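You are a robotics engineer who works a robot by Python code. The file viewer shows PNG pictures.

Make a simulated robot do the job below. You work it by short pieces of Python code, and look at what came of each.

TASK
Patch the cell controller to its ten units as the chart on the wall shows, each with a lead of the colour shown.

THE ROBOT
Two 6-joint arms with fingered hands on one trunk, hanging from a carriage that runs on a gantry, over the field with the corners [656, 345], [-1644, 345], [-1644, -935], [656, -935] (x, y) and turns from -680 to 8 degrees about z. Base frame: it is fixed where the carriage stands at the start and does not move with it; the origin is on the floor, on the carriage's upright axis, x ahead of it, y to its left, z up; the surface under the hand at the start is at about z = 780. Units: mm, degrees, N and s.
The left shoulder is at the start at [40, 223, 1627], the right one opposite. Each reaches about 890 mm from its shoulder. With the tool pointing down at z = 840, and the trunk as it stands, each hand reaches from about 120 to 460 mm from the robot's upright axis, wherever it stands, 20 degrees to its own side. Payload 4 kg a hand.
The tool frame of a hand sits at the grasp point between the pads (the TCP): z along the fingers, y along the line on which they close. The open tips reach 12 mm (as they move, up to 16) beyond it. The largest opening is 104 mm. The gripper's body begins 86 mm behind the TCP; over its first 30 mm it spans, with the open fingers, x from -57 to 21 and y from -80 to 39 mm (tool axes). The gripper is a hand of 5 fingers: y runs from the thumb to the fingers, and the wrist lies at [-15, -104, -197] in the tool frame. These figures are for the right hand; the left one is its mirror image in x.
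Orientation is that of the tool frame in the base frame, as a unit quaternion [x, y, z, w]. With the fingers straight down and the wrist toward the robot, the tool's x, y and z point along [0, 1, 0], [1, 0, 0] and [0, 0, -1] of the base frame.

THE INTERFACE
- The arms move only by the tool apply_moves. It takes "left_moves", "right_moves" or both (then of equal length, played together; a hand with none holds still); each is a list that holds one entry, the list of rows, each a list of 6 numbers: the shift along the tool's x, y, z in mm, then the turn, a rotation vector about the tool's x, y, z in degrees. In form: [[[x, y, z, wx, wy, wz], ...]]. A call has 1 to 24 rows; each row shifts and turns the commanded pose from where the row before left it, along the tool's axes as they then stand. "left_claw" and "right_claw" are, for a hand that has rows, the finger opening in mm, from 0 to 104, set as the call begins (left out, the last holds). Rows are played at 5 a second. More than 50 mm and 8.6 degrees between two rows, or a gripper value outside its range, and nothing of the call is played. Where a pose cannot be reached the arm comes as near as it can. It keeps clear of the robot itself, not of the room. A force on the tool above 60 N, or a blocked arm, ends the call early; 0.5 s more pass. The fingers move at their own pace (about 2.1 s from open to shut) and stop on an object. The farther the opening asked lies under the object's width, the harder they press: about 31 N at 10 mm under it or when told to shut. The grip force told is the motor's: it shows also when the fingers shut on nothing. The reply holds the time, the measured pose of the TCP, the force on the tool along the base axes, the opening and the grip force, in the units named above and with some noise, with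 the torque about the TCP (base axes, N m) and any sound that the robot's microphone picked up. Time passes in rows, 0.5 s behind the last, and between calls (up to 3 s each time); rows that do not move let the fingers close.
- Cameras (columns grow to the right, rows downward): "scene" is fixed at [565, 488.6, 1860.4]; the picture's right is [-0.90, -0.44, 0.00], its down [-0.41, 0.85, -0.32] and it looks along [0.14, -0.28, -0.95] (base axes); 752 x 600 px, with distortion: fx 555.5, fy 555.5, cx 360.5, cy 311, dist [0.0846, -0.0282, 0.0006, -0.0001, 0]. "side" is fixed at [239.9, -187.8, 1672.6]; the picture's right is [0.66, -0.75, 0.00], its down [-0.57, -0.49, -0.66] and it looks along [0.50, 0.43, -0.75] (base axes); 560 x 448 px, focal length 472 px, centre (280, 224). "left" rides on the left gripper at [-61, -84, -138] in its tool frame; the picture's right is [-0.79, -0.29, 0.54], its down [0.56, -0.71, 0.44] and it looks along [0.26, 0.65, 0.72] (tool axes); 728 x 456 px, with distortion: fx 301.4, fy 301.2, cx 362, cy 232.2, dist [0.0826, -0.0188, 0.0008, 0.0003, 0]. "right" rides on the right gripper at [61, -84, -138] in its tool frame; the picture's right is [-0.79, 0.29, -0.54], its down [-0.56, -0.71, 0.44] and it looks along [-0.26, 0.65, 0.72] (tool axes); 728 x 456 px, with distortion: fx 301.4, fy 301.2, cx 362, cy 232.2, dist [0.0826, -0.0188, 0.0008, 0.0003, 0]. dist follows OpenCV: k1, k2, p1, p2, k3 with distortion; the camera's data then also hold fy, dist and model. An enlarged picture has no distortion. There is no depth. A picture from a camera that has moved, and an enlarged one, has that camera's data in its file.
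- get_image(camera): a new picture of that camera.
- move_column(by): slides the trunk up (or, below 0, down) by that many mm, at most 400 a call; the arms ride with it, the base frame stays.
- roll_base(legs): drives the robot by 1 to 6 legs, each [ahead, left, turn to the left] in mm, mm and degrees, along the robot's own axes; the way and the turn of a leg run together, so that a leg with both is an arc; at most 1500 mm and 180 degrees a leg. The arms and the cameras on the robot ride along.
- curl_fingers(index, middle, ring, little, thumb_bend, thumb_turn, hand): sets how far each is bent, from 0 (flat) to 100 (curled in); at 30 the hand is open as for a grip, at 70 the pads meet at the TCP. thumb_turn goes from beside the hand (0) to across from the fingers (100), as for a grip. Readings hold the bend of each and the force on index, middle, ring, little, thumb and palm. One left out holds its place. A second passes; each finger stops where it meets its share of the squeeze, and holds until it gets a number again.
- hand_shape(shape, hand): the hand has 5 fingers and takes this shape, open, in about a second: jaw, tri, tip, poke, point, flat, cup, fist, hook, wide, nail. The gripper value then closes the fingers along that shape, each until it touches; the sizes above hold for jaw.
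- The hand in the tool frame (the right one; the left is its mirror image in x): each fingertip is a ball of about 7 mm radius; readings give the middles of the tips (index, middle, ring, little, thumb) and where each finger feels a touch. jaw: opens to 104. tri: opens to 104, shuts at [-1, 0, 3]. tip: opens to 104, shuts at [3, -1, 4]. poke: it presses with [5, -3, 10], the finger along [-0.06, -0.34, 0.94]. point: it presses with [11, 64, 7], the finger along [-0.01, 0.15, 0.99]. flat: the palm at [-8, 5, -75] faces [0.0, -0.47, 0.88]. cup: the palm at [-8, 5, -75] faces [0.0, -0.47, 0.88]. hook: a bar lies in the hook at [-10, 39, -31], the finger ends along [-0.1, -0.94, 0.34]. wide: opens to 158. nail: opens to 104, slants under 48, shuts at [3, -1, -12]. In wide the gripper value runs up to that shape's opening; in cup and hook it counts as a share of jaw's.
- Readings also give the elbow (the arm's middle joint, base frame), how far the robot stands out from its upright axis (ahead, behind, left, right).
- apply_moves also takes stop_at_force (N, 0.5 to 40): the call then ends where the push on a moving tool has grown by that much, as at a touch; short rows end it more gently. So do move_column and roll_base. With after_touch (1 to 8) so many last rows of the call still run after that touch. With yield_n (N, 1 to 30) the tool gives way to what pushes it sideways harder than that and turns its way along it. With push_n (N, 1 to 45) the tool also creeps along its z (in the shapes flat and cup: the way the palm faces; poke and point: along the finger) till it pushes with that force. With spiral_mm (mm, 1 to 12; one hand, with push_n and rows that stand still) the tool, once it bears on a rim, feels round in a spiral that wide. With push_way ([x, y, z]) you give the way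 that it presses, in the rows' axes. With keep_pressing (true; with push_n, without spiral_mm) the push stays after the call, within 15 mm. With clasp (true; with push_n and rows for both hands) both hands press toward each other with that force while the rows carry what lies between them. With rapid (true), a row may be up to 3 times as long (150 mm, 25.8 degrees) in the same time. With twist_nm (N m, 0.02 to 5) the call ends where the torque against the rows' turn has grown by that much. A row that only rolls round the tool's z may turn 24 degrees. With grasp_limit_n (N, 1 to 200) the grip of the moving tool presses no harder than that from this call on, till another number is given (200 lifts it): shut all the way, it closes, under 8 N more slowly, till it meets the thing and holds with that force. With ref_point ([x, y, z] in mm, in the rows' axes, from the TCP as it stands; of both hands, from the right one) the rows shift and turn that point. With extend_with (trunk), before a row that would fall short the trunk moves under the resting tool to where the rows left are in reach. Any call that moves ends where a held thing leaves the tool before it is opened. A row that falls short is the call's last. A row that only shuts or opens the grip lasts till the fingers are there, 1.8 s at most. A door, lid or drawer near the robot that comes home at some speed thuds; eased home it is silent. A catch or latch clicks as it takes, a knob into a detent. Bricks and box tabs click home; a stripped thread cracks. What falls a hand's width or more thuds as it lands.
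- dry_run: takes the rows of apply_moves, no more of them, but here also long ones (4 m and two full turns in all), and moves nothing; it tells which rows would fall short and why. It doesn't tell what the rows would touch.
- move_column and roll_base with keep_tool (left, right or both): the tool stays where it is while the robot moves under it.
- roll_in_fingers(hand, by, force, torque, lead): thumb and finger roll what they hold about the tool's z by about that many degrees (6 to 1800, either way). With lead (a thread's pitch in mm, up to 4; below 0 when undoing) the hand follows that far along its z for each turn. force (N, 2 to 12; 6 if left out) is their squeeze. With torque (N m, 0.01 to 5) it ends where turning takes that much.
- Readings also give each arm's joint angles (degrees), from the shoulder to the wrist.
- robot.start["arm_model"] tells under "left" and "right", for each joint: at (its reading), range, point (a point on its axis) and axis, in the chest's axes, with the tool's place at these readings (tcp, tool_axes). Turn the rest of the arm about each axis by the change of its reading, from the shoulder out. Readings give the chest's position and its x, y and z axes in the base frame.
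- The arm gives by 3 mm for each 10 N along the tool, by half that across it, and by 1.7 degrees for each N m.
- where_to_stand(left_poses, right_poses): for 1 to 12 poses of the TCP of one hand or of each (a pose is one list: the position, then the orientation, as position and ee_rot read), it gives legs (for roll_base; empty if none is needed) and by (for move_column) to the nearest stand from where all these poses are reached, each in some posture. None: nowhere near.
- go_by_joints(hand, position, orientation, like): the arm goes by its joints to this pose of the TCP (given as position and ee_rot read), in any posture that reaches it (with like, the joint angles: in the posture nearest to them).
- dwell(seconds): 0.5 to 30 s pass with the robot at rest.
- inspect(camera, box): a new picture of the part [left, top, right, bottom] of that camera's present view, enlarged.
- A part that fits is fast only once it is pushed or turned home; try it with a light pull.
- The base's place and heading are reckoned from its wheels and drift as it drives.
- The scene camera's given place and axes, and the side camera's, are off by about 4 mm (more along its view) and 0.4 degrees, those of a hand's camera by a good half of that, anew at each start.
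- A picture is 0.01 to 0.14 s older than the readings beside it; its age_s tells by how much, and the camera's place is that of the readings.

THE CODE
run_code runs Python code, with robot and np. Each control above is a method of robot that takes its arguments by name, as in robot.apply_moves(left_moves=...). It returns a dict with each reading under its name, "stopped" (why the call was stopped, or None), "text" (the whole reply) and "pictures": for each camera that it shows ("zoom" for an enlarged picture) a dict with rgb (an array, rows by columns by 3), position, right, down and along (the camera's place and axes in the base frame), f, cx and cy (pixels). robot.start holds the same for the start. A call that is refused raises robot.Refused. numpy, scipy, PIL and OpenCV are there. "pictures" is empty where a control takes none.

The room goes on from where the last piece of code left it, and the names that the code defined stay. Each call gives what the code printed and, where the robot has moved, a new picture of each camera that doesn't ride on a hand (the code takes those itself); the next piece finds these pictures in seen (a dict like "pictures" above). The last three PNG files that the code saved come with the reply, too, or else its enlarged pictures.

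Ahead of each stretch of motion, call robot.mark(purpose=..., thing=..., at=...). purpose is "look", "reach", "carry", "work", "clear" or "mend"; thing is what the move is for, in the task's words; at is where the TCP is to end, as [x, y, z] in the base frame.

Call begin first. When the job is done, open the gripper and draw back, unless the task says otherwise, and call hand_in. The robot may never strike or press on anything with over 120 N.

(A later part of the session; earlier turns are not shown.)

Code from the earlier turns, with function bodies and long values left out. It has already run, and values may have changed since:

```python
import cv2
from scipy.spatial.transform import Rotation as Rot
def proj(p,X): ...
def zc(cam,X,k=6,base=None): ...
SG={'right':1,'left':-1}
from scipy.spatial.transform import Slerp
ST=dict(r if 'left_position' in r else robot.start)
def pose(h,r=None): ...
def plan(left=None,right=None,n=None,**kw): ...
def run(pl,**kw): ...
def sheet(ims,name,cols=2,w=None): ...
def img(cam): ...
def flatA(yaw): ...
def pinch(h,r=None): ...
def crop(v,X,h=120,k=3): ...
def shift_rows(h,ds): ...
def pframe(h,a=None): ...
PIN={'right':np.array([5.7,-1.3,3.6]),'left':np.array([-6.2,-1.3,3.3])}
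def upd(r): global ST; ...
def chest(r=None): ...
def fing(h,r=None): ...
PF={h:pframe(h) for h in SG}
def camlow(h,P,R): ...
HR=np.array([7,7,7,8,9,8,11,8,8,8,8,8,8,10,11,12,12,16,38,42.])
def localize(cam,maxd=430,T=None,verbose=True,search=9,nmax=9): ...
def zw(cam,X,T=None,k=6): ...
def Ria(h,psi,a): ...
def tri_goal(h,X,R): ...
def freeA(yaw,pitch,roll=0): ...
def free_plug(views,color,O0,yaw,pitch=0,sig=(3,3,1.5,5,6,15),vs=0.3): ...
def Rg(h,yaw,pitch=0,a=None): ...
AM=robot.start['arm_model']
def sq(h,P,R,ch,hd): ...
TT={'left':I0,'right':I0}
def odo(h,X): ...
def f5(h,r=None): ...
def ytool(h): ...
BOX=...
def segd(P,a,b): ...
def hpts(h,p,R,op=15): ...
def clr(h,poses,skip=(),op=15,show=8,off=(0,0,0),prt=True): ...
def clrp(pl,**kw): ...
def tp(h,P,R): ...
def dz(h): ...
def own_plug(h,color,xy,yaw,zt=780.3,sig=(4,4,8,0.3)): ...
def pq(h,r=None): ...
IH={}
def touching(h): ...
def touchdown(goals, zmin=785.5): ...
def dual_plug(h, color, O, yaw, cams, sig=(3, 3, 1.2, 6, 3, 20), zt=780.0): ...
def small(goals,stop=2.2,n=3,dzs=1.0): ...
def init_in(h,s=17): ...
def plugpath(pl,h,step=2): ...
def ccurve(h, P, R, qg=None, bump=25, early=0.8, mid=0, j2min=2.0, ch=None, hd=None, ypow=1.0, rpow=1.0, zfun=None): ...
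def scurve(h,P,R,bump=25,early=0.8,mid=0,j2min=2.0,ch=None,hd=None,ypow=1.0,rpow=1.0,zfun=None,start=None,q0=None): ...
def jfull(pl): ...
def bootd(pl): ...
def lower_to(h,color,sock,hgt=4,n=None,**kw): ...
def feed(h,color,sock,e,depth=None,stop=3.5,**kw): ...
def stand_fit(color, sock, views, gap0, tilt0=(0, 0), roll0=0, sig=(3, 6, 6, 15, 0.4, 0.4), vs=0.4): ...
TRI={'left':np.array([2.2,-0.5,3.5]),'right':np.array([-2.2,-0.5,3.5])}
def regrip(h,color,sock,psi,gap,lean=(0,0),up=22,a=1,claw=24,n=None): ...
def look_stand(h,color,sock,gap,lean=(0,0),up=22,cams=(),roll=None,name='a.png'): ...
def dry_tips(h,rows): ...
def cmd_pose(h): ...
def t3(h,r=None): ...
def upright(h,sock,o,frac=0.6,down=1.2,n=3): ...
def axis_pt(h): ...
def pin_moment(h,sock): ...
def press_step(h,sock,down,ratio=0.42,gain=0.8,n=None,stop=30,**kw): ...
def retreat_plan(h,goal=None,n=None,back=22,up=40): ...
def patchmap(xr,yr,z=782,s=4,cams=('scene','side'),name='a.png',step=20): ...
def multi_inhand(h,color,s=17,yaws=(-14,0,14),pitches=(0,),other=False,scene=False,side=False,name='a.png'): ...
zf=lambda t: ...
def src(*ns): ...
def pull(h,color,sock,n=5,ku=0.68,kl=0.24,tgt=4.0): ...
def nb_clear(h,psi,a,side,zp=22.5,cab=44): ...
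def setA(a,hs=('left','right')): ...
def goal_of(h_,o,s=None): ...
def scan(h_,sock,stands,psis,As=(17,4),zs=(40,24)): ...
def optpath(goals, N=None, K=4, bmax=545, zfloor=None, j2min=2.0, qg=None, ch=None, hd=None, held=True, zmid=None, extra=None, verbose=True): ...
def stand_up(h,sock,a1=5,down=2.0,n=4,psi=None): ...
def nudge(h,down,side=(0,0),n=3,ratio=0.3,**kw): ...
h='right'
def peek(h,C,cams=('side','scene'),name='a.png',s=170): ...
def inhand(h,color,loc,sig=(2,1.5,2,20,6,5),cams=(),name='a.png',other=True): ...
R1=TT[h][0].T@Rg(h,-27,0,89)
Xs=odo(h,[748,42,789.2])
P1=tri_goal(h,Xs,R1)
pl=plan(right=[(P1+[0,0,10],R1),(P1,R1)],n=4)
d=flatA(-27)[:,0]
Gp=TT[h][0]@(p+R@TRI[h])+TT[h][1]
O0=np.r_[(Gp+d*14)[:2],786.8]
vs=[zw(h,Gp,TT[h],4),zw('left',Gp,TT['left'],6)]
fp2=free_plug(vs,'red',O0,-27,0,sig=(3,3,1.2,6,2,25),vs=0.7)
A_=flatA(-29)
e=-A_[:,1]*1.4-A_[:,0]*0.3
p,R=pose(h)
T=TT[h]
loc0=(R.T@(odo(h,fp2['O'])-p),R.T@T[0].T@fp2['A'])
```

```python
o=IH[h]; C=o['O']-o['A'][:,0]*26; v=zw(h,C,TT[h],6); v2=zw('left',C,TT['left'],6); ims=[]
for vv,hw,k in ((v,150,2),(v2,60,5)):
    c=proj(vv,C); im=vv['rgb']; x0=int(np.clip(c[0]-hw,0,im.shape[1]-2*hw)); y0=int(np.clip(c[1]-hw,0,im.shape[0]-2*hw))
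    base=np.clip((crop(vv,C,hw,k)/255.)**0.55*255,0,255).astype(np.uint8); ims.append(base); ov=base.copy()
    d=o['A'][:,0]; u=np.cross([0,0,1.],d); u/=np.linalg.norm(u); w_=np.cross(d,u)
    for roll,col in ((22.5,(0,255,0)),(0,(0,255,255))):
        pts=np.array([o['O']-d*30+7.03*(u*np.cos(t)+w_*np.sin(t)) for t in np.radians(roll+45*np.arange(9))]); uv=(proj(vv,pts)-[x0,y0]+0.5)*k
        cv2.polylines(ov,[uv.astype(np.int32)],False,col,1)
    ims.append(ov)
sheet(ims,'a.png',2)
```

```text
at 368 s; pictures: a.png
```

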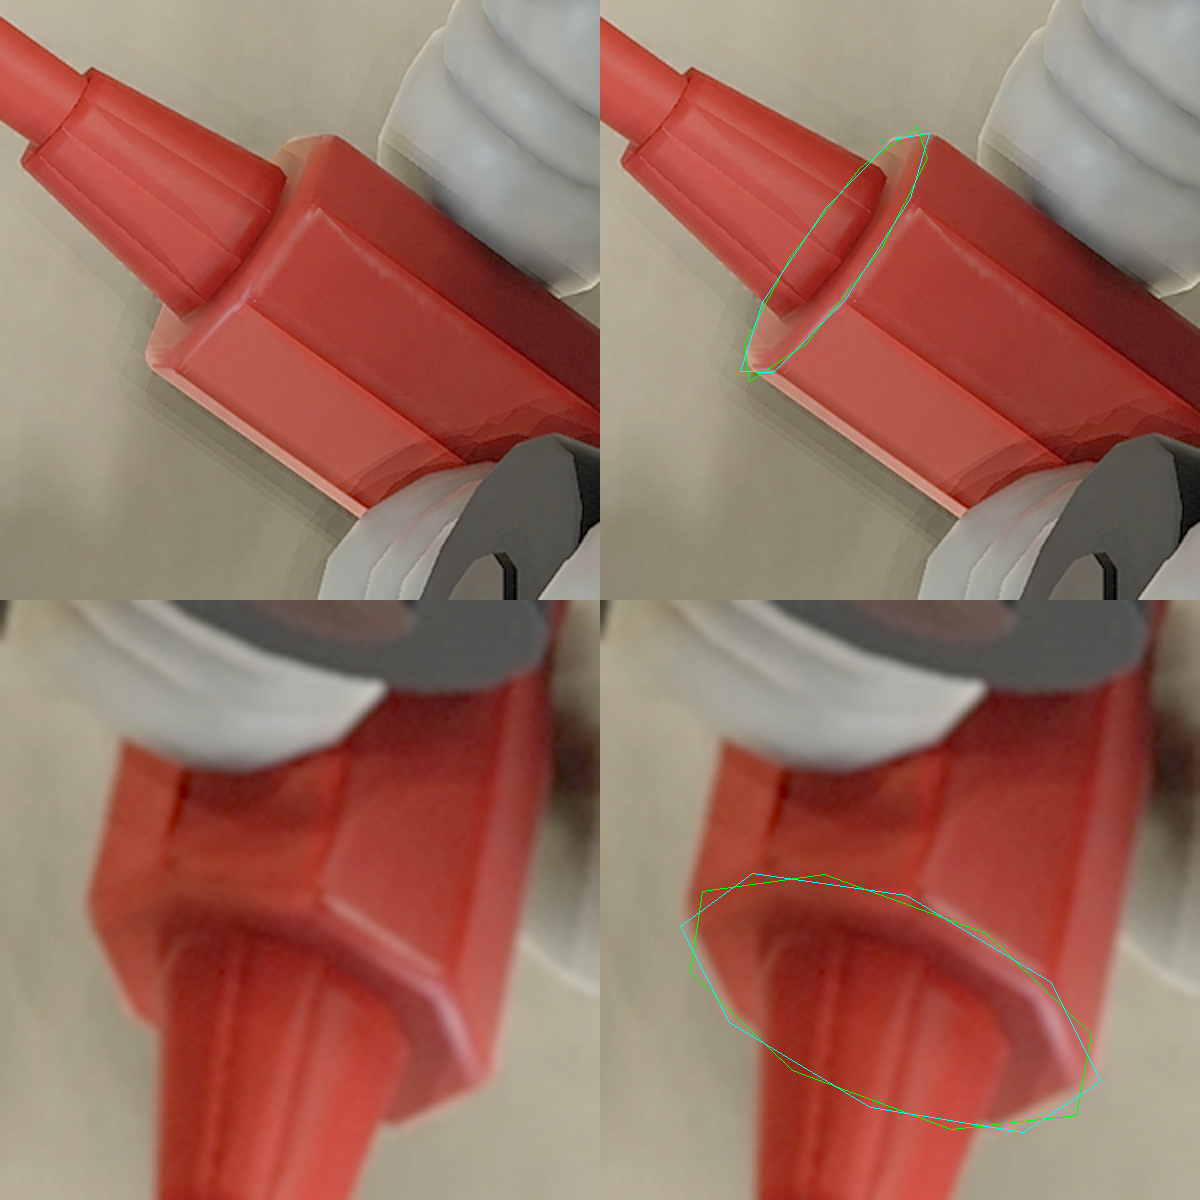

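```python
def Rroll(h_,yaw,rho,a):
    A=freeA(yaw,0); d=A[:,0]; return Rot.from_rotvec(d*np.radians(rho*SG[h_])).as_matrix()@Rg(h_,yaw,0,a)
print(Rroll('right',-90,40,17)[:,1],Rroll('left',90,40,17)[:,1])
for a in (5,17):
  for rho in (30,45):
    for bx in (60,130,200,250):
        c_=np.array([bx,243,1392.5]); print(a,rho,bx,'L',sq('left',[501,546,785],Rroll('left',90,rho,a),c_,0),' R',sq('right',[501,-60,785],Rroll('right',-90,rho,a),c_,0))
print(np.array(AM['right']['range']))
ch,hd=chest()
for psi in (45,55,65): print(psi,sq('right',[793,3,818],Ria('right',psi,5),ch,hd),sq('left',[793,413,818],Ria('left',psi,5),[170,200,1392],0),sq('right',[793,3,818],Ria('right',psi,5),[170,200,1392],0))
sheet([np.zeros((8,8,3),np.uint8)],'a.png')
```

```text
[0.76 0.03 0.65] [ 0.76 -0.03  0.65]
5 30 60 L [  19   -6    2 -130  -90   97] e30 j6  R [  19   -6    2 -130  -90   97] e30 j6
5 30 130 L [  14   -6    2 -130  -97  101] e13 j5  R [  14   -6    2 -130  -97  101] e13 j5
5 30 200 L [   8   -7    2 -129 -104  105] e0 j5  R [   8   -7    2 -130 -104  105] e0 j5
5 30 250 L [  -6   -7   21 -132 -100  100] e0 j5  R [  -5   -7   21 -132 -100  100] e0 j5
5 45 60 L [  19   -6    2 -130  -95  110] e50 j6  R [  19   -6    2 -130  -95  110] e50 j6
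5 45 130 L [  13   -6    2 -129 -103  113] e33 j5  R [  13   -6    2 -129 -102  113] e33 j5
5 45 200 L [   8   -7    2 -127 -109  117] e21 j5  R [   8   -7    2 -127 -109  117] e21 j5
5 45 250 L [   4   -7    2 -126 -113  121] e14 j5  R [   4   -7    2 -126 -113  121] e14 j5
17 30 60 L [  19   -5    2 -131  -86  104] e3 j6  R [  19   -5    2 -131  -86  104] e3 j6
17 30 130 L [  -1   -6   31 -132  -80   97] e0 j6  R [  -1   -6   31 -132  -80   97] e0 j6
17 30 200 L [ -12   -6   42 -134  -80   98] e0 j5  R [ -12   -6   42 -134  -80   98] e0 j5
17 30 250 L [ -19   -6   46 -135  -82  100] e0 j5  R [ -19   -6   46 -135  -82  100] e0 j5
17 45 60 L [  18   -5    2 -133  -92  117] e24 j7  R [  18   -5    2 -133  -92  117] e25 j7
17 45 130 L [  12   -5    2 -132  -99  121] e8 j6  R [  12   -5    2 -132  -99  121] e9 j6
17 45 200 L [   0   -5   16 -134 -100  119] e0 j6  R [   0   -5   16 -134 -100  119] e0 j6
17 45 250 L [  -9   -5   25 -134 -100  119] e0 j6  R [  -9   -5   25 -134 -100  119] e0 j6
[[ -66.  170.]
 [ -23.  147.]
 [   0.    0.]
 [   2.  144.]
 [-164.  164.]
 [-115.  115.]
 [-172.  172.]]
45 [ 17 -10  59 -43 -52  67] e0 j2 [ 27 -11  44 -48 -49  75] e0 j4 [ 27 -12  42 -50 -49  77] e0 j2
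55 [ 16  -8  63 -36 -48  54] e0 j3 [ 25  -9  48 -40 -44  60] e0 j4 [ 25 -11  47 -43 -45  62] e0 j3
65 [ 15  -7  66 -26 -45  39] e0 j5 [ 24  -8  52 -31 -42  44] e0 j5 [ 24 -10  51 -33 -42  46] e0 j4
at 368 s; pictures: a.png
```

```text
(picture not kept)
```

```python
h='right'; p,R=pose(h); o=IH[h]; d=R@o['loc'][1][:,0]; d[2]=0; d/=np.linalg.norm(d)
R1=Rot.from_rotvec(d*np.radians(-20)).as_matrix()@R; print('y axis',R1[:,1])
G0=p+R@TRI[h]; P1=tri_goal(h,[G0[0]-3,G0[1],794.0],R1)
pl=plan(right=[(P1+[0,0,5],R1),(P1,R1)],n=4); clrp(pl,op=12,show=5); jfull(pl)
robot.mark(purpose='mend',thing='red plug: lay it flat for the sideways pinch',at=[float(v) for v in P1])
r=run(pl); f5(h); t3(h)
upd(robot.curl_fingers(hand=h,index=62.5,middle=63,thumb_bend=63.5,thumb_turn=95.6)); fing(h)
p,R=pose(h); Gp=TT[h][0]@(p+R@TRI[h])+TT[h][1]; O0=np.r_[(Gp+d*11)[:2],786.8]
vs=[zw(h,Gp-[0,0,5],TT[h],4),zw('left',Gp-[0,0,5],TT['left'],6)]
fp2=free_plug(vs,'red',O0,-30,0,sig=(3,3,0.7,6,1,25),vs=0.7)
def rollview(v,O,A,hw=150,k=2):
    C=O-A[:,0]*26; c=proj(v,C); im=v['rgb']; x0=int(np.clip(c[0]-hw,0,im.shape[1]-2*hw)); y0=int(np.clip(c[1]-hw,0,im.shape[0]-2*hw))
    ov=np.clip((crop(v,C,hw,k)/255.)**0.55*255,0,255).astype(np.uint8); d=A[:,0]; u=np.cross([0,0,1.],d); u/=np.linalg.norm(u); w_=np.cross(d,u)
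    for roll,col in ((22.5,(0,255,0)),(0,(0,255,255))):
        for t in np.radians(roll+45*np.arange(8)):
            uv=(proj(v,O-d*30+7.03*(u*np.cos(t)+w_*np.sin(t)))-[x0,y0]+0.5)*k; cv2.circle(ov,(int(uv[0]),int(uv[1])),3,col,-1)
    return ov
sheet(fp2['ov']+[rollview(vs[0],fp2['O'],fp2['A'],100,2)],'a.png',3)
```

```text
y axis [ 0.42  0.85 -0.31]
   right clear: ctrl/lPIP -3 @3, table/itip 3 @3
  right 4 rows; end q [ 28.  -4.  55.  13. -74. -65.] j2 margin 10.6 err 0.0 min|q6| 74 max joint step 9 row max 8 mm 7.0 deg
  right t 369.7 w 7.8 ff [3.9, 3.6, 0.0, 0.0, 7.8, 0.0] F [-0.3, 0.7, -1.1] grip pt [749.6  34.8 792.9] []
   tips [[6.8, 12.2, 3.8], [-10.3, 11.5, 4.5], [0.3, -11.4, 2.8]] touch [[7.0, 7.7, 6.2], [-9.5, 6.0, 5.9], [0.2, -5.5, 4.9]] tq [0.04, 0.03, -0.01]
  right bend [62.0, 63.0, 100.0, 100.0, 63.0, 97.0] tips [6.8, 16.8, 4.1] [5.6, -17.7, 3.1] ff 0.0 0.1 w 20.6 grip 0.1 F [0.4, 0.4, 0.5] touch [] tipsw [[749.0, 53.9, 787.6], [735.5, 24.3, 799.1]] 
red front [759.04  26.68 788.28] yaw -35.7 pitch 1.1 roll -27.6 sd [0.18 0.12 0.48 0.17 0.29 1.05] [(83, 186), (74, 119)]
at 371 s; pictures: scene, side, a.png
```

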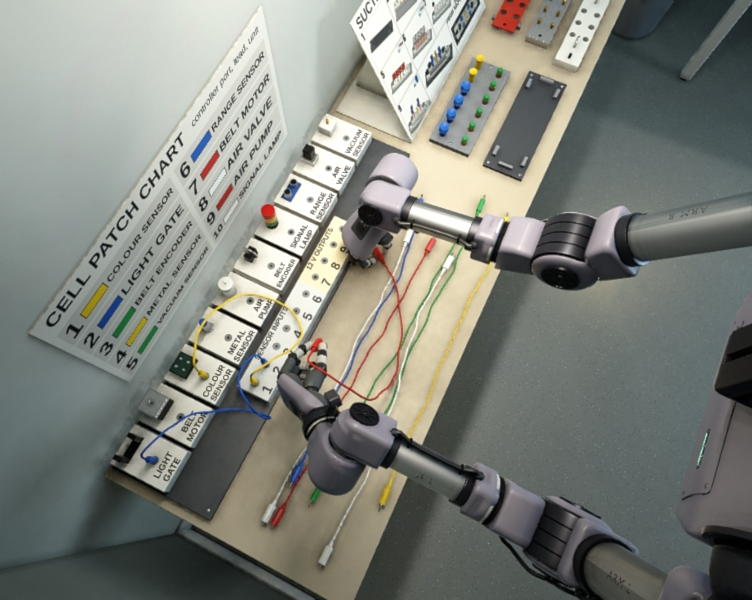

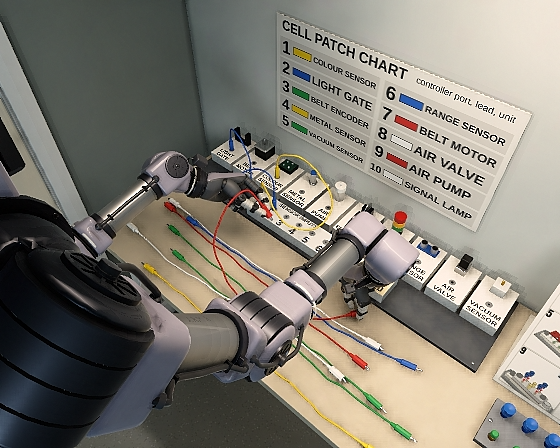

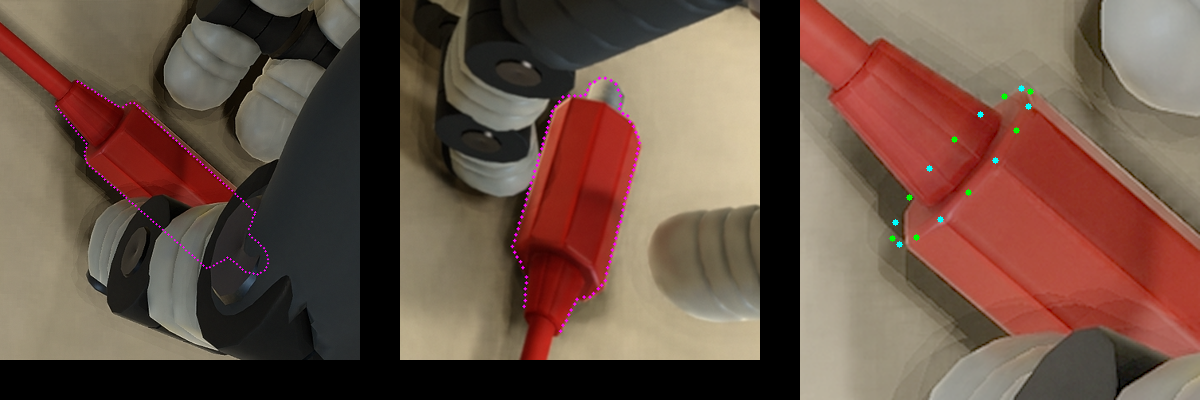

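```python
setA(26,('right',)); Xo=odo(h,fp2['O']-fp2['A'][:,0]*17.5); R1=TT[h][0].T@Rg(h,fp2['yaw'],0)
t=np.array(ST[h+'_fingertips']); m=(t[0]+t[4])/2; Pg=np.r_[Xo[:2],790.5]-R1@(m-PIN[h]); P,R=pinch(h),pose(h)[1]
sl=Slerp([0,1],Rot.from_matrix(np.array([R,R1]))); w=[(P+(Pg-P)*u+[0,0,7*np.sin(np.pi*u**0.8)],sl(u).as_matrix()) for u in np.linspace(0,1,9)[1:]]
pl=plan(right=w); jfull(pl); clrp(pl,op=17,show=8); print(camlow(h,Pg,R1))
robot.mark(purpose='reach',thing='red plug',at=[float(v) for v in Pg])
r=run(pl); fing(h)
v=zc(h,Xo,4); o=free_plug([v],'red',odo(h,fp2['O']),fp2['yaw'],0,sig=(1.5,1.5,1.2,2,1,5)); print('mid',o['O']-o['A'][:,0]*17.5,'pinch',pinch(h))
sheet(o['ov']+[crop(zw('left',Xo,TT['left'],6),Xo,180,1),crop(zc('side',Xo,6),Xo,180,1)],'a.png',3)
```

```text
right 10 rows; end q [  -3.   -9.   77.   35.   -5. -119.] j2 margin 0.7 err 0.0 min|q6| 5 max joint step 18 row max 3 mm 7.3 deg
   right clear: ctrl/lPIP 2 @0, table/itip 3 @0
(array([561.48,  50.1 , 802.42]), np.float64(787.8924445525934))
  right bend [62.0, 63.0, 100.0, 100.0, 63.0, 97.0] tips [6.8, 16.8, 4.1] [5.6, -17.7, 3.1] ff 0.0 0.1 w 20.6 grip 0.1 F [0.1, 0.4, -1.4] touch [] tipsw [[754.4, 48.2, 791.2], [734.9, 19.8, 792.1]] 
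red front [758.05  25.36 787.87] yaw -35.9 pitch -0.4 roll 4.4 sd [1.01 0.33 0.12 0.89 0.23 2.27] [(62, 120)]
mid [743.86  35.61 787.76] pinch [744.39  33.18 792.08]
at 373 s; pictures: scene, side, a.png
```

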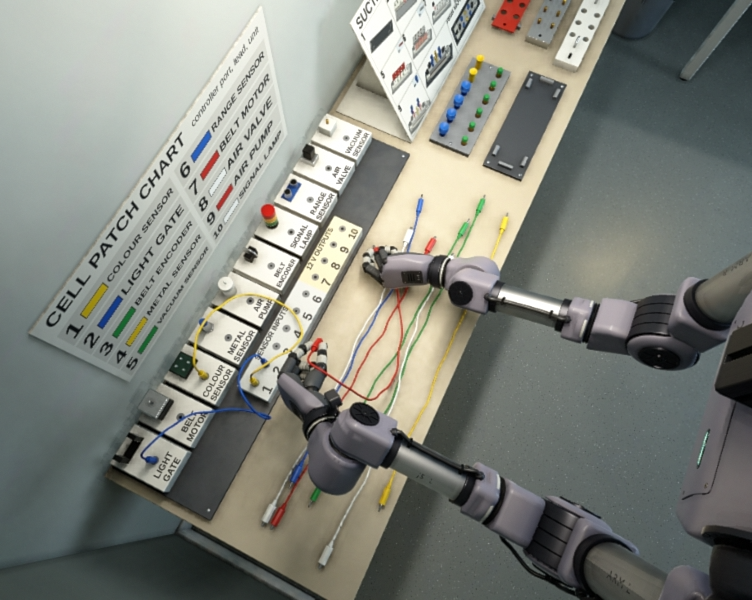

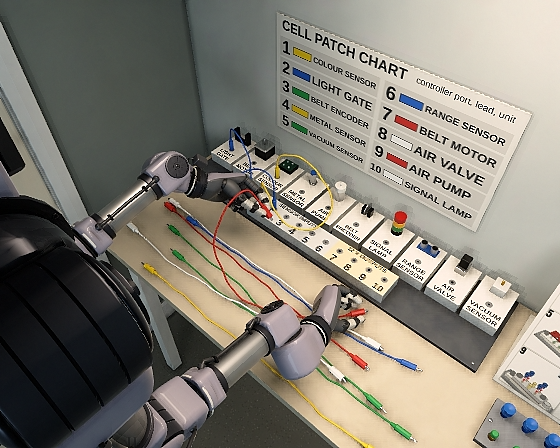

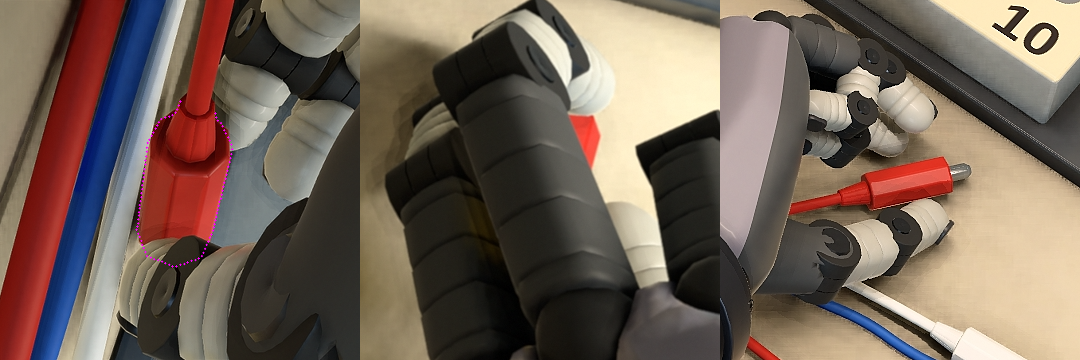

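```python
r=upd(robot.apply_moves(right_moves=shift_rows(h,[[-0.5,1.6,-1.8],[0,0,-1.3]]))); fing(h)
upd(robot.curl_fingers(hand=h,index=69.4,middle=67.5,thumb_bend=68.8,thumb_turn=95.6)); pq(h); fing(h); t3(h)
sheet([crop(zc(h,Xo,4),Xo,180,1),crop(zc('side',Xo,6),Xo,180,1)],'a.png',3)
```

```text
right bend [62.0, 63.0, 100.0, 100.0, 63.0, 97.0] tips [6.8, 16.8, 4.1] [5.6, -17.7, 3.1] ff 0.5 0.2 w 20.6 grip 0.5 F [0.0, 0.2, 0.2] touch [[10.9, 18.1, 12.2]] tipsw [[755.0, 50.1, 788.0], [735.5, 21.6, 788.9]] 
  right t 375.1 w 10.3 ff 2.4 1.7 F [0.5, -1.0, 0.3] tips [[6.9, 16.6, 4.2], [5.0, -9.2, 3.4]]  I off(up-side,axial) [-0.9  2. ] T off(up-side,axial) [-1.6 -1.3] pinch [745.   34.9 788.9]  
  right bend [63.0, 67.0, 100.0, 100.0, 68.0, 99.0] tips [6.9, 16.6, 4.2] [5.0, -9.2, 3.4] ff 2.4 1.7 w 10.3 grip 2.2 F [0.5, -1.0, 0.3] touch [[6.8, 12.2, 6.2], [7.0, -2.7, 3.2]] tipsw [[754.9, 49.8, 787.9], [740.7, 28.2, 789.5]] 
   tips [[6.9, 16.6, 4.2], [-9.6, 11.9, 4.1], [5.0, -9.2, 3.4]] touch [[6.8, 12.2, 6.2], None, [7.0, -2.7, 3.2]] tq [0.01, 0.0, 0.0]
at 375 s; pictures: scene, side, a.png
```

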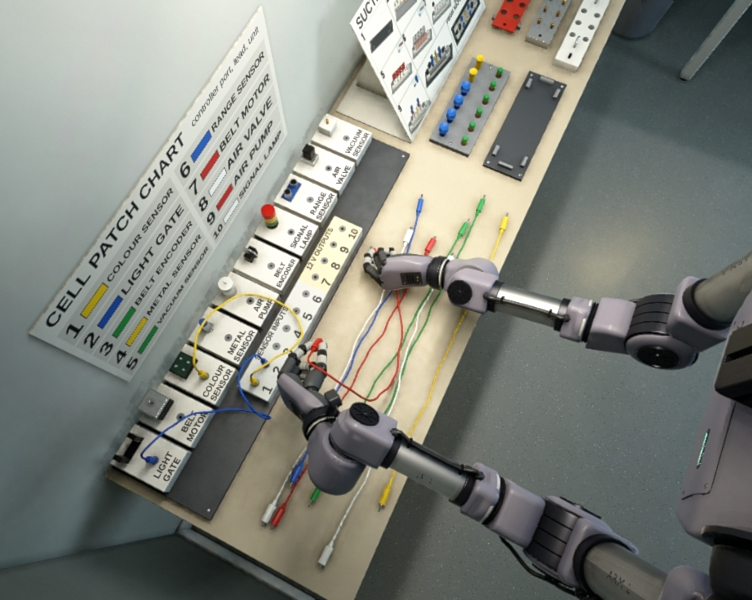

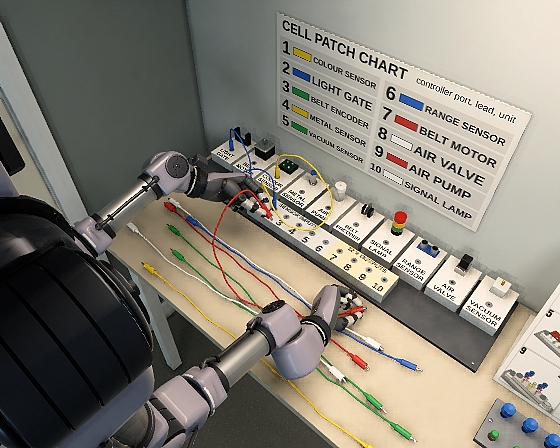

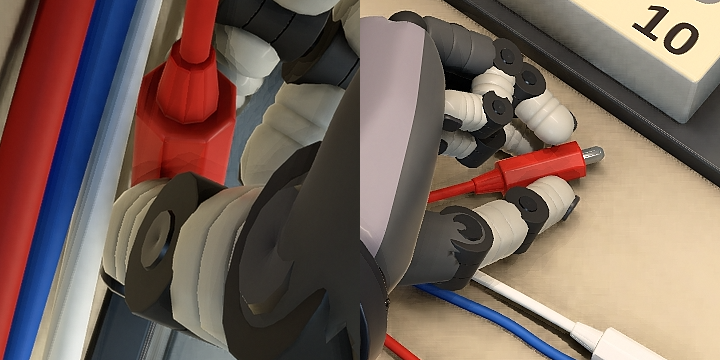

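```python
upd(robot.curl_fingers(hand=h,index=68.3,middle=67.5,thumb_bend=68.8,thumb_turn=95.6)); pq(h); fing(h)
if min(ST[h+'_finger forces'][0],ST[h+'_finger forces'][4])>2.5:
    robot.mark(purpose='carry',thing='red plug to port 9',at=[748.,33.,812.])
    r=upd(robot.apply_moves(right_moves=shift_rows(h,[[0,0,3],[1,-2,8],[2,-4,9]]))); pq(h)
    IH[h]=multi_inhand(h,'red',s=17,side=True)
```

```text
right t 376.4 w 10.0 ff 2.9 2.3 F [-0.3, -0.3, 1.0] tips [[6.8, 12.9, 5.9], [5.9, -11.4, 3.7]]  I off(up-side,axial) [-2.2 -0.1] T off(up-side,axial) [1. 1.] pinch [744.9  34.9 789.1]  
  right bend [64.0, 67.0, 100.0, 100.0, 69.0, 98.0] tips [6.8, 12.9, 5.9] [5.9, -11.4, 3.7] ff 2.9 2.3 w 10.0 grip 3.5 F [-0.3, -0.3, 1.0] touch [[8.8, 9.7, 6.6], [4.6, -4.9, 4.4]] tipsw [[754.1, 45.8, 787.3], [739.3, 26.5, 788.7]]
at 376 s; pictures: scene, side
```

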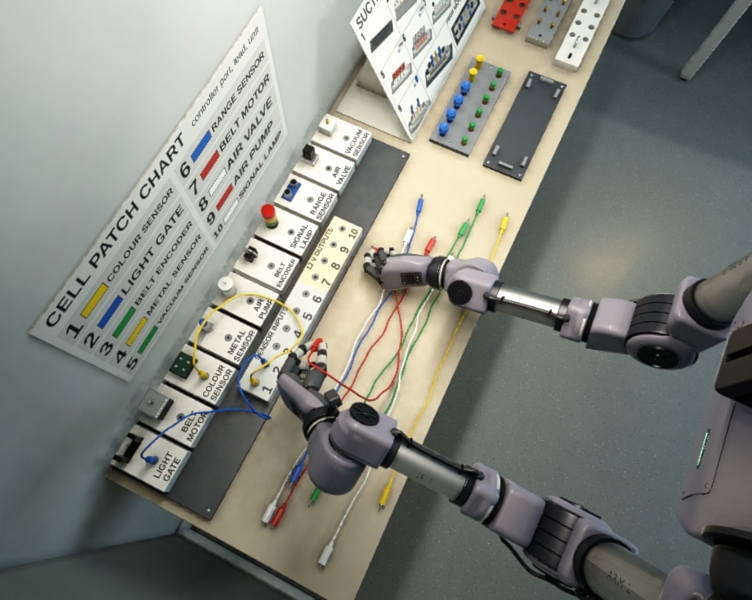

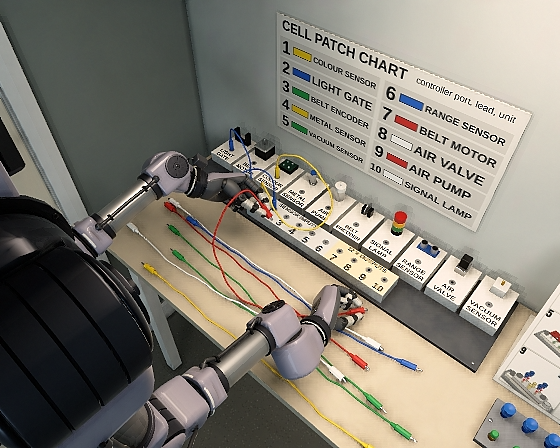

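```python
robot.mark(purpose='carry',thing='red plug to port 9',at=[748.,33.,812.])
r=upd(robot.apply_moves(right_moves=shift_rows(h,[[0,0,3],[1,-2,8],[2,-4,9]]),grasp_limit_n=24)); pq(h); fing(h)
if min(ST[h+'_finger forces'][0],ST[h+'_finger forces'][4])>0.5: IH[h]=multi_inhand(h,'red',s=17,side=True)
else: sheet([img(h)],'a.png')
```

```text
right t 377.4 w 10.5 ff 1.6 1.4 F [0.2, -0.1, -0.8] tips [[6.8, 12.9, 5.9], [4.4, -12.1, 2.9]]  I off(up-side,axial) [-0.1 -1.2] T off(up-side,axial) [-0.7  0.8] pinch [747.5  31.6 809.5]  
  right bend [63.0, 67.0, 100.0, 100.0, 66.0, 99.0] tips [6.8, 12.9, 5.9] [4.4, -12.1, 2.9] ff 1.6 1.4 w 10.5 grip 1.5 F [0.2, -0.1, -0.8] touch [[7.4, 8.2, 4.7], [4.7, -4.2, 4.2]] tipsw [[756.7, 42.6, 807.7], [741.4, 22.6, 810.8]] 
right x [-0.13  1.14 -1.92 -3.2  -2.29 14.08  1.17  0.97  0.84] sd [0.65 0.77 0.11 1.58 0.26 0.72 1.05 0.45 1.32] [(65, 118), (23, 77)] 
   tip [772.74  19.73 807.78] dir [ 0.81 -0.58  0.04] tilt 92.2 in tool: O [-0.08  0.99 20.73] d [-0.47 -0.03  0.88]
   pinch 17.0 behind the front; axis - pinch (base) [ 0.75  0.86 -2.72]
at 377 s; pictures: scene, side, a.png
```

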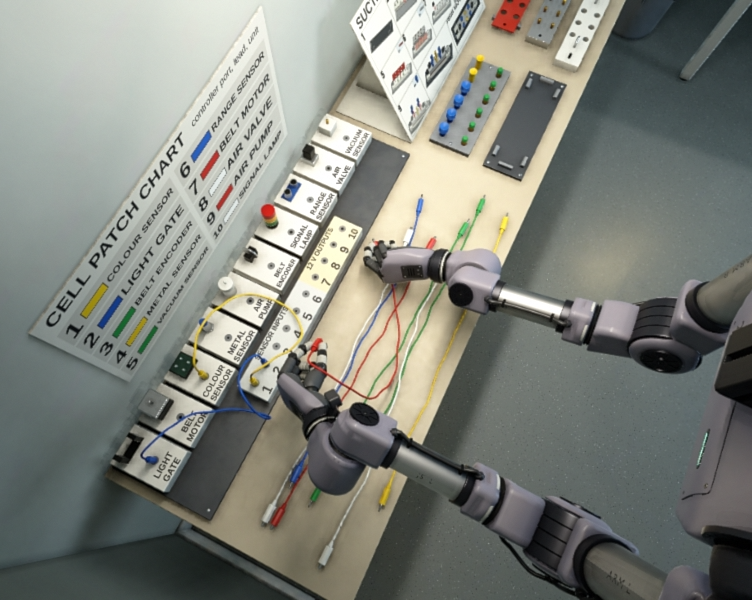

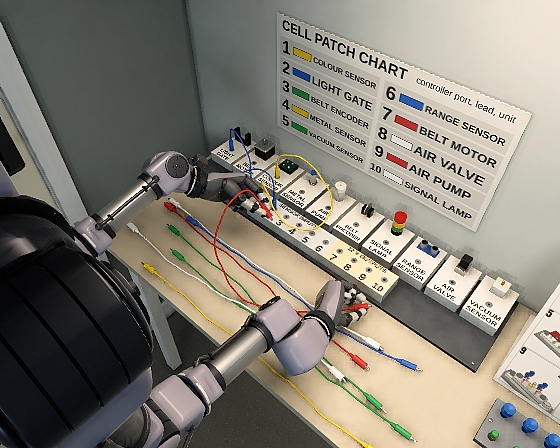

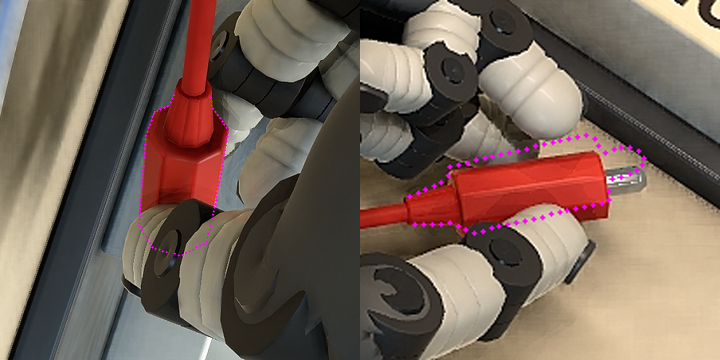

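```python
C=np.array([796,9,806.]); vs=[zw('left',C,TT['left'],6),zc('side',C,6),zc('scene',C,6)]; ims=[]
def ovl(v,C,segs,hw,k):
    c=proj(v,C); im=v['rgb']; x0=int(np.clip(c[0]-hw,0,im.shape[1]-2*hw)); y0=int(np.clip(c[1]-hw,0,im.shape[0]-2*hw))
    ov=np.clip((crop(v,C,hw,k)/255.)**0.7*255,0,255).astype(np.uint8)
    for a,b,col in segs:
        for t in np.linspace(0,1,14):
            uv=(proj(v,np.array(a)+(np.array(b)-np.array(a))*t)-[x0,y0]+0.5)*k; cv2.circle(ov,(int(uv[0]),int(uv[1])),1,col,-1)
    return ov
cx,cy,zp,xp=796.0,9.3,790,790; M_=(255,0,255); G_=(0,255,0)
segs=[((cx,cy,822),(cx,cy+40,822),M_),((cx,cy,822),(cx+40,cy,822),M_),((cx,cy,822),(cx,cy,zp),M_),((cx,cy,zp),(cx,cy+40,zp),M_),((cx,cy,zp),(cx+40,cy,zp),M_),((xp,-30,zp),(xp,40,zp),G_),((xp,-30,780.5),(xp,40,780.5),G_)]
sheet([ovl(v,C,segs,hw,k) for v,hw,k in zip(vs,(130,100,100),(2,3,3))],'a.png',3)
```

```text
at 377 s; pictures: a.png
```

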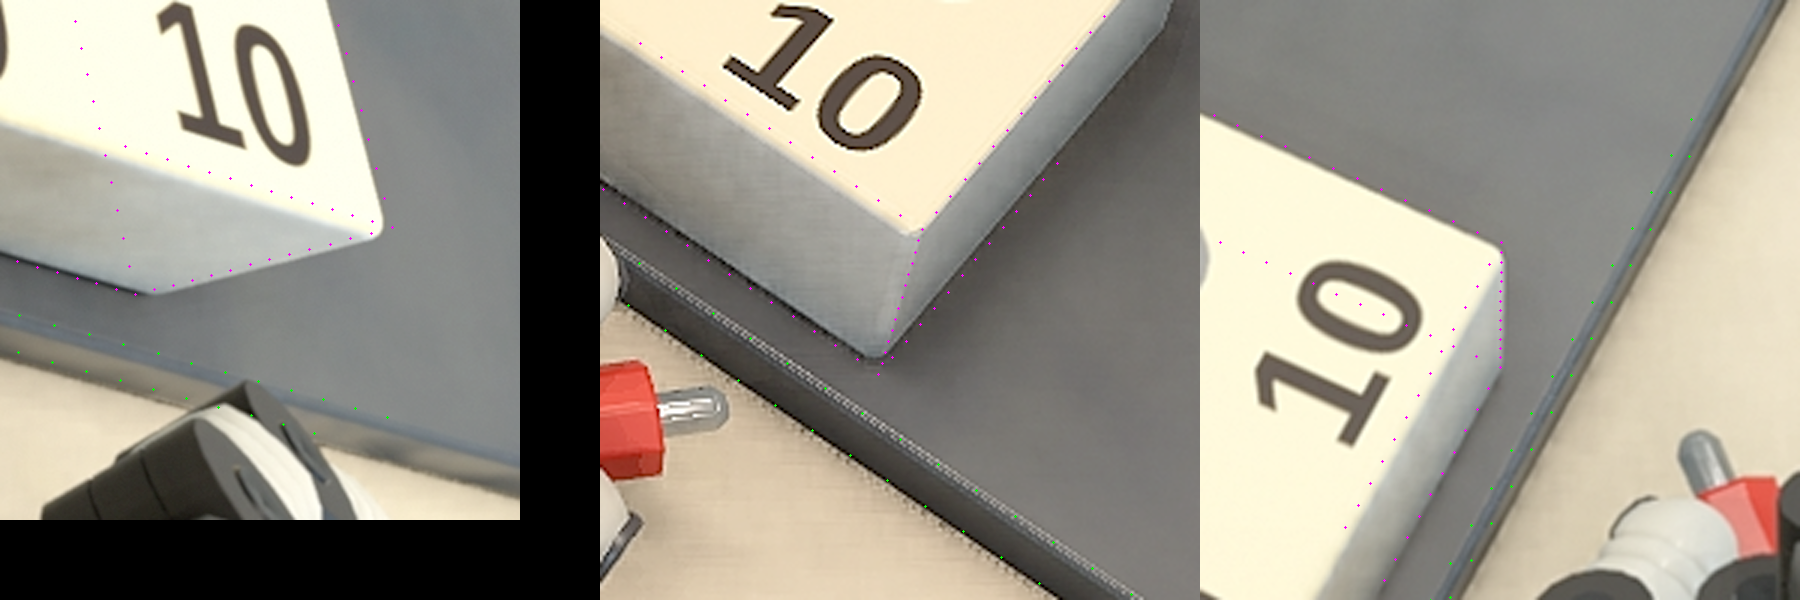

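```python
BOX['ctrl']=([796,9.8,780],[862,409,822]); BOX['plate']=([790,-222,770],[1003,638,792])
CORNER={'right':np.array([796.0,9.8]),'left':np.array([796.6,408.8])}
def tipmid(h): t=np.array(ST[h+'_fingertips']); return (t[0]+t[4])/2
def corner_pose(h,psi,a,gap,z,r_=6.7,m=None):
    # pinch middle 'gap' mm before the plug touches the corner
    R=Ria(h,psi,a); u=R[:,0]*SG[h]; u=np.r_[u[:2]/np.linalg.norm(u[:2]),0]; m=tipmid(h) if m is None else m
    X=np.r_[CORNER[h],z]-u*(r_+gap); R=TT[h][0].T@R; return odo(h,X)-R@(m-PIN[h]),R,u
Pc,Rc,u=corner_pose(h,47,10,11,821); print(Pc,u); ch,hd=chest(); print(sq(h,Pc,Rc,ch,hd))
def ex(h_,P,R):
    A=hpts(h_,P-R@PIN[h_],R,13); a,b=BOX['ctrl']; D=np.linalg.norm(np.maximum(np.maximum(np.array(a)-A,A-np.array(b)),0),axis=-1)-HR; return np.maximum(8-D,0)*0.6
pl=optpath({h:(Pc,Rc)},zmid={h:823},extra=ex,j2min=1.5); jfull(pl); clrp(pl,op=13,show=10)
print(np.array([np.r_[p+R@PIN[h],R@PF[h][:,0]*10] for p,R in pl[h]]).round(0).astype(int).tolist())
sheet([np.zeros((8,8,3),np.uint8)],'a.png')
```

```text
[782.42  -2.67 822.41] [0.68 0.73 0.  ]
[ 13  -8  67 -37 -49  63] e0 j3
  right 19 rows; end q [ 13.  -8.  67. -37. -49.  63.] j2 margin 1.8 err 0.0 min|q6| 13 max joint step 15 row max 10 mm 7.4 deg
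   right clear: ctrl/itip 9 @15
[[751, 31, 812, 8, -6, -1], [753, 30, 820, 8, -5, -2], [751, 27, 829, 8, -5, -3], [750, 24, 837, 8, -5, -4], [752, 22, 840, 7, -5, -5], [755, 21, 841, 6, -6, -5], [759, 19, 841, 6, -6, -5], [761, 17, 841, 5, -6, -6], [763, 16, 841, 4, -7, -6], [764, 14, 840, 4, -7, -7], [766, 12, 839, 3, -6, -7], [767, 10, 837, 2, -6, -7], [770, 7, 835, 1, -6, -8], [773, 5, 833, 0, -6, -8], [776, 4, 830, 0, -5, -9], [778, 3, 828, -1, -4, -9], [780, 1, 825, -1, -3, -9], [782, -2, 823, -2, -3, -10], [782, -3, 822, -2, -2, -10]]
at 377 s; pictures: a.png
```

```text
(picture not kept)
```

```python
robot.mark(purpose='carry',thing='red plug: seat it in the three fingers at the controller corner',at=[float(v) for v in Pc])
r=run(pl); pq(h); t3(h)
TT[h]=localize(h,T=TT[h]) or TT[h]
O0,A0=init_in(h,17); o=inhand(h,'red',(O0,A0),sig=(2,1.5,1.5,20,15,8),cams=('scene',))
p,R=pose(h); m=TT[h][0]@(p+R@tipmid(h))+TT[h][1]; print('tip mid',m,'corner in tool axes',R.T@(np.r_[CORNER[h],m[2]]-m))
```

```text
right t 381.6 w 10.4 ff 1.6 1.5 F [0.8, 1.0, -1.2] tips [[6.8, 12.9, 5.9], [4.4, -12.1, 2.9]]  I off(up-side,axial) [ 1.6 -0.3] T off(up-side,axial) [-1.3 -0.3] pinch [781.8  -2.3 822.5]  
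   tips [[6.8, 12.9, 5.9], [-9.6, 11.9, 4.1], [4.4, -12.1, 2.9]] touch [[5.5, 8.9, 4.8], None, [5.7, -5.0, 3.5]] tq [-0.02, -0.02, -0.01]
right 19 marks, residual med 0.04 max 0.08 panel-odom at pinch [-0.17 -1.54  0.2 ] rot [ 0.13 -0.06  0.08]
right x [ -2.37   0.88  -1.2   -7.19 -19.96   0.31  -0.1    0.19   0.26] sd [0.54 0.39 0.12 1.58 0.22 0.4  0.31 0.41 0.56] [(60, 134), (53, 105), (24, 47)] 
   tip [774.86 -14.84 802.31] dir [-0.39 -0.42 -0.82] tilt 35.3 in tool: O [-3.78  1.   14.99] d [-0.72 -0.02  0.69]
   a=46 yaw -1 tips behind front [14.2  3.6 14. ] tips off axis [  0.8 -11.9  -3. ]
tip mid [782.96  -5.03 821.91] corner in tool axes [19.41 -0.82  3.57]
at 382 s; pictures: scene, side, a.png
```

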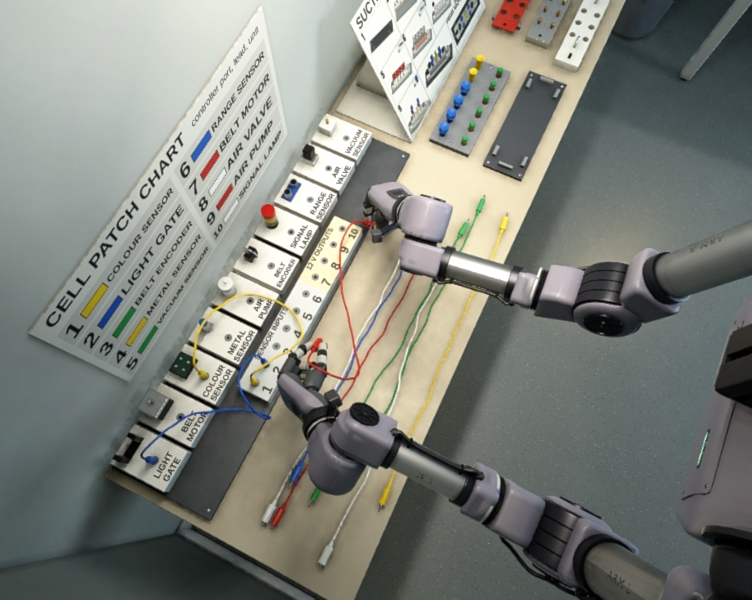

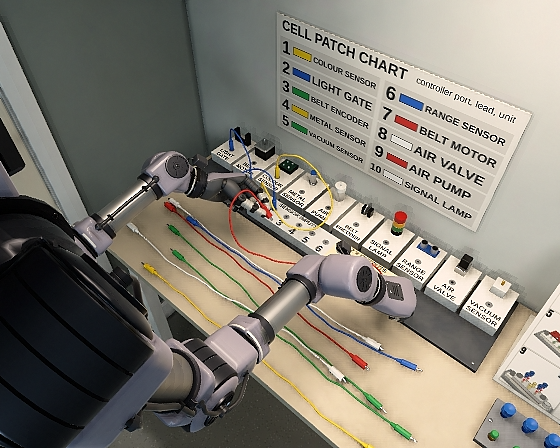

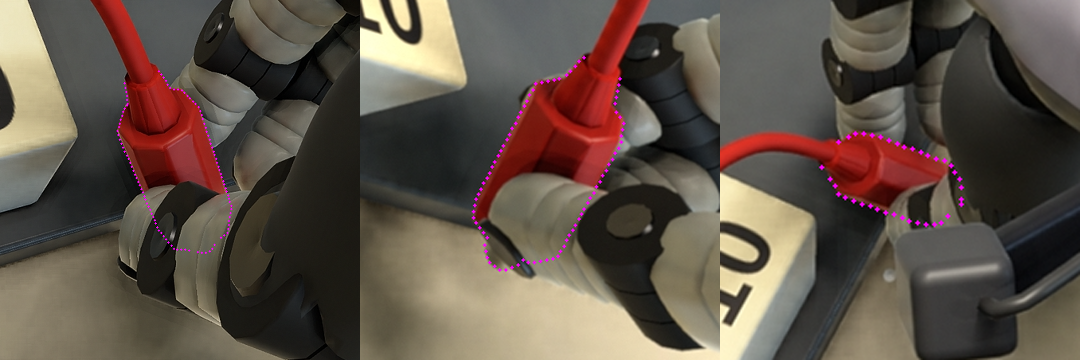

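```python
robot.mark(purpose='work',thing='seat red plug in the three fingers against the controller corner',at=[float(v) for v in pinch(h)+u*15.5-[0,0,5]])
rows=[u*3+[0,0,-3],u*3.5+[0,0,-2.2],u*3,u*2.5,u*2,u*1.5]
r=upd(robot.apply_moves(right_moves=shift_rows(h,rows),stop_at_force=6)); pq(h); t3(h)
def cornerinfo(h,loc,cams=('scene',),sig=(2,1.5,3,20,12,6)):
    TT[h]=localize(h,T=TT[h],verbose=False) or TT[h]; o=inhand(h,COL,loc,sig=sig,cams=cams)
    p,R=pose(h); m=TT[h][0]@(p+R@tipmid(h))+TT[h][1]; print('tip mid',m.round(1),'corner in tool',(R.T@(odo(h,np.r_[CORNER[h],m[2]])-p)).round(1)); return o
COL='red'
def loc_at(h,c,a,s,yaw=0):
    A=pframe(h,a+1e-6); return np.array(c,float)+A[:,0]*s,A
o=cornerinfo(h,loc_at(h,[4,0.5,4.4],12,14))
```

```text
right t 383.4 w 9.3 ff 1.0 0.9 F [-0.7, 0.2, -0.2] tips [[6.8, 12.9, 5.9], [5.0, -11.3, 2.7]]  I off(up-side,axial) [ 3.1 -0.4] T off(up-side,axial) [ 1.7 -0.1] pinch [793.3   7.  815.7]  
   tips [[6.8, 12.9, 5.9], [-9.6, 11.9, 4.1], [5.0, -11.3, 2.7]] touch [[4.2, 8.0, 4.0], None, [3.5, -4.0, 2.1]] tq [0.0, 0.03, 0.02]
right x [-1.07 -1.09  4.54 -2.96  2.77 -3.83 -0.   -0.46  0.75] sd [0.96 0.65 0.22 3.53 0.52 0.76 0.31 0.64 0.74] [(18, 129), (37, 127), (4, 42)] 
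   tip [787.87   1.73 792.9 ] dir [-0.03  0.06 -1.  ] tilt 3.7 in tool: O [-2.32 -2.14 16.14] d [-0.16 -0.1   0.98]
   a=9 yaw -6 tips behind front [13.  12.1 13.4] tips off axis [ 7.4 -9.1  5.1]
tip mid [794.    4.3 814.9] corner in tool [11.2 -1.6  5.2]
at 385 s; pictures: scene, side, a.png
```

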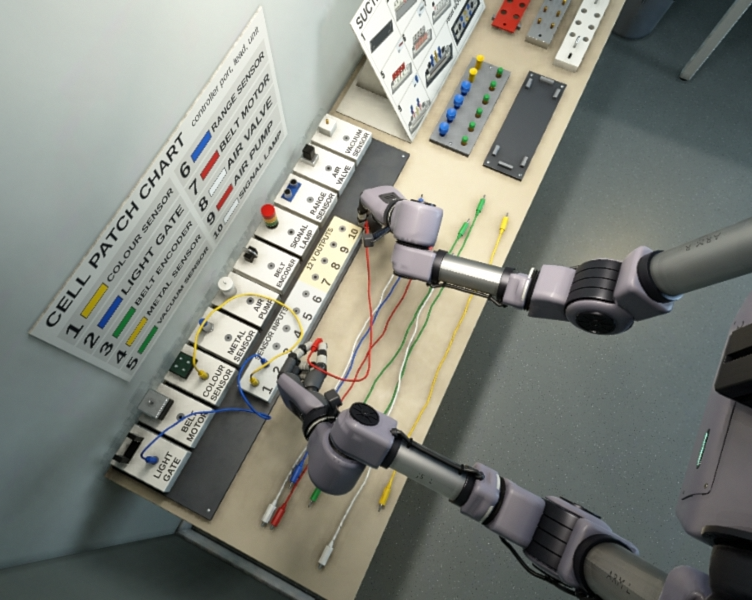

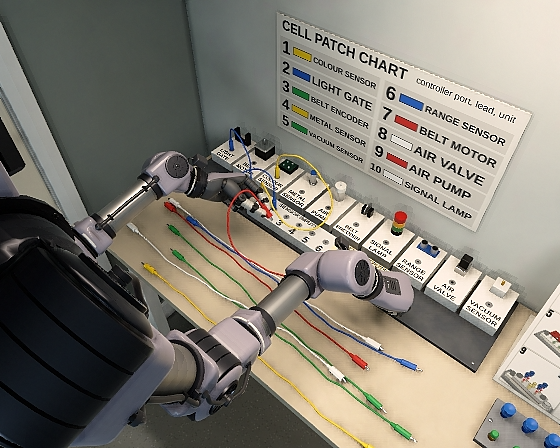

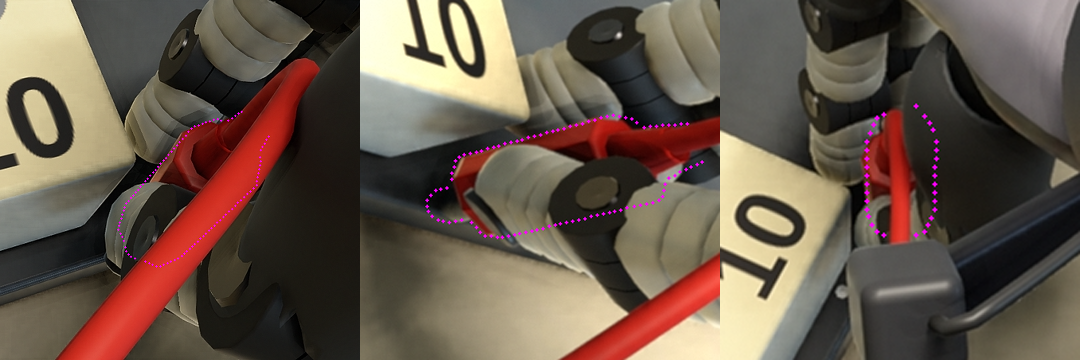

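```python
r=upd(robot.apply_moves(right_moves=shift_rows(h,[u*1.5,u*1.5,[0,0,0],[0,0,0],[0,0,0]]),right_claw=0,grasp_limit_n=12)); f5(h); t3(h)
o=cornerinfo(h,loc_at(h,[-2,-1,3.8],8,14),cams=(),sig=(2,1.5,1.5,20,12,6))
```

```text
right t 387.4 w 0.1 ff [0.1, 0.0, 0.0, 0.0, 0.0, 0.0] F [-1.6, -4.3, -0.1] grip pt [789.8   1.1 814.6] []
   tips [[6.1, 2.8, 3.9], [-9.6, 3.2, 1.4], [-0.9, -5.2, 1.8]] touch [None, None, None] tq [0.03, 0.01, -0.03]
right x [ 0.43 -0.89  0.97 -3.34  9.76 -1.15 -0.09  0.03 -0.07] sd [1.23 0.81 0.38 1.95 0.71 0.88 0.36 0.89 0.82] [(30, 135), (9, 131)] 
   tip [791.15   4.57 790.35] dir [ 0.13  0.16 -0.98] tilt 11.9 in tool: O [-2.09 -2.74 18.06] d [ 0.03 -0.06  1.  ]
   a=-2 yaw -3 tips behind front [14.2 17.2 16.1] tips off axis [ 8.6 -7.   1.7]
tip mid [792.    3.8 815.6] corner in tool [ 9.6 -2.5  4.1]
at 387 s; pictures: scene, side, a.png
```

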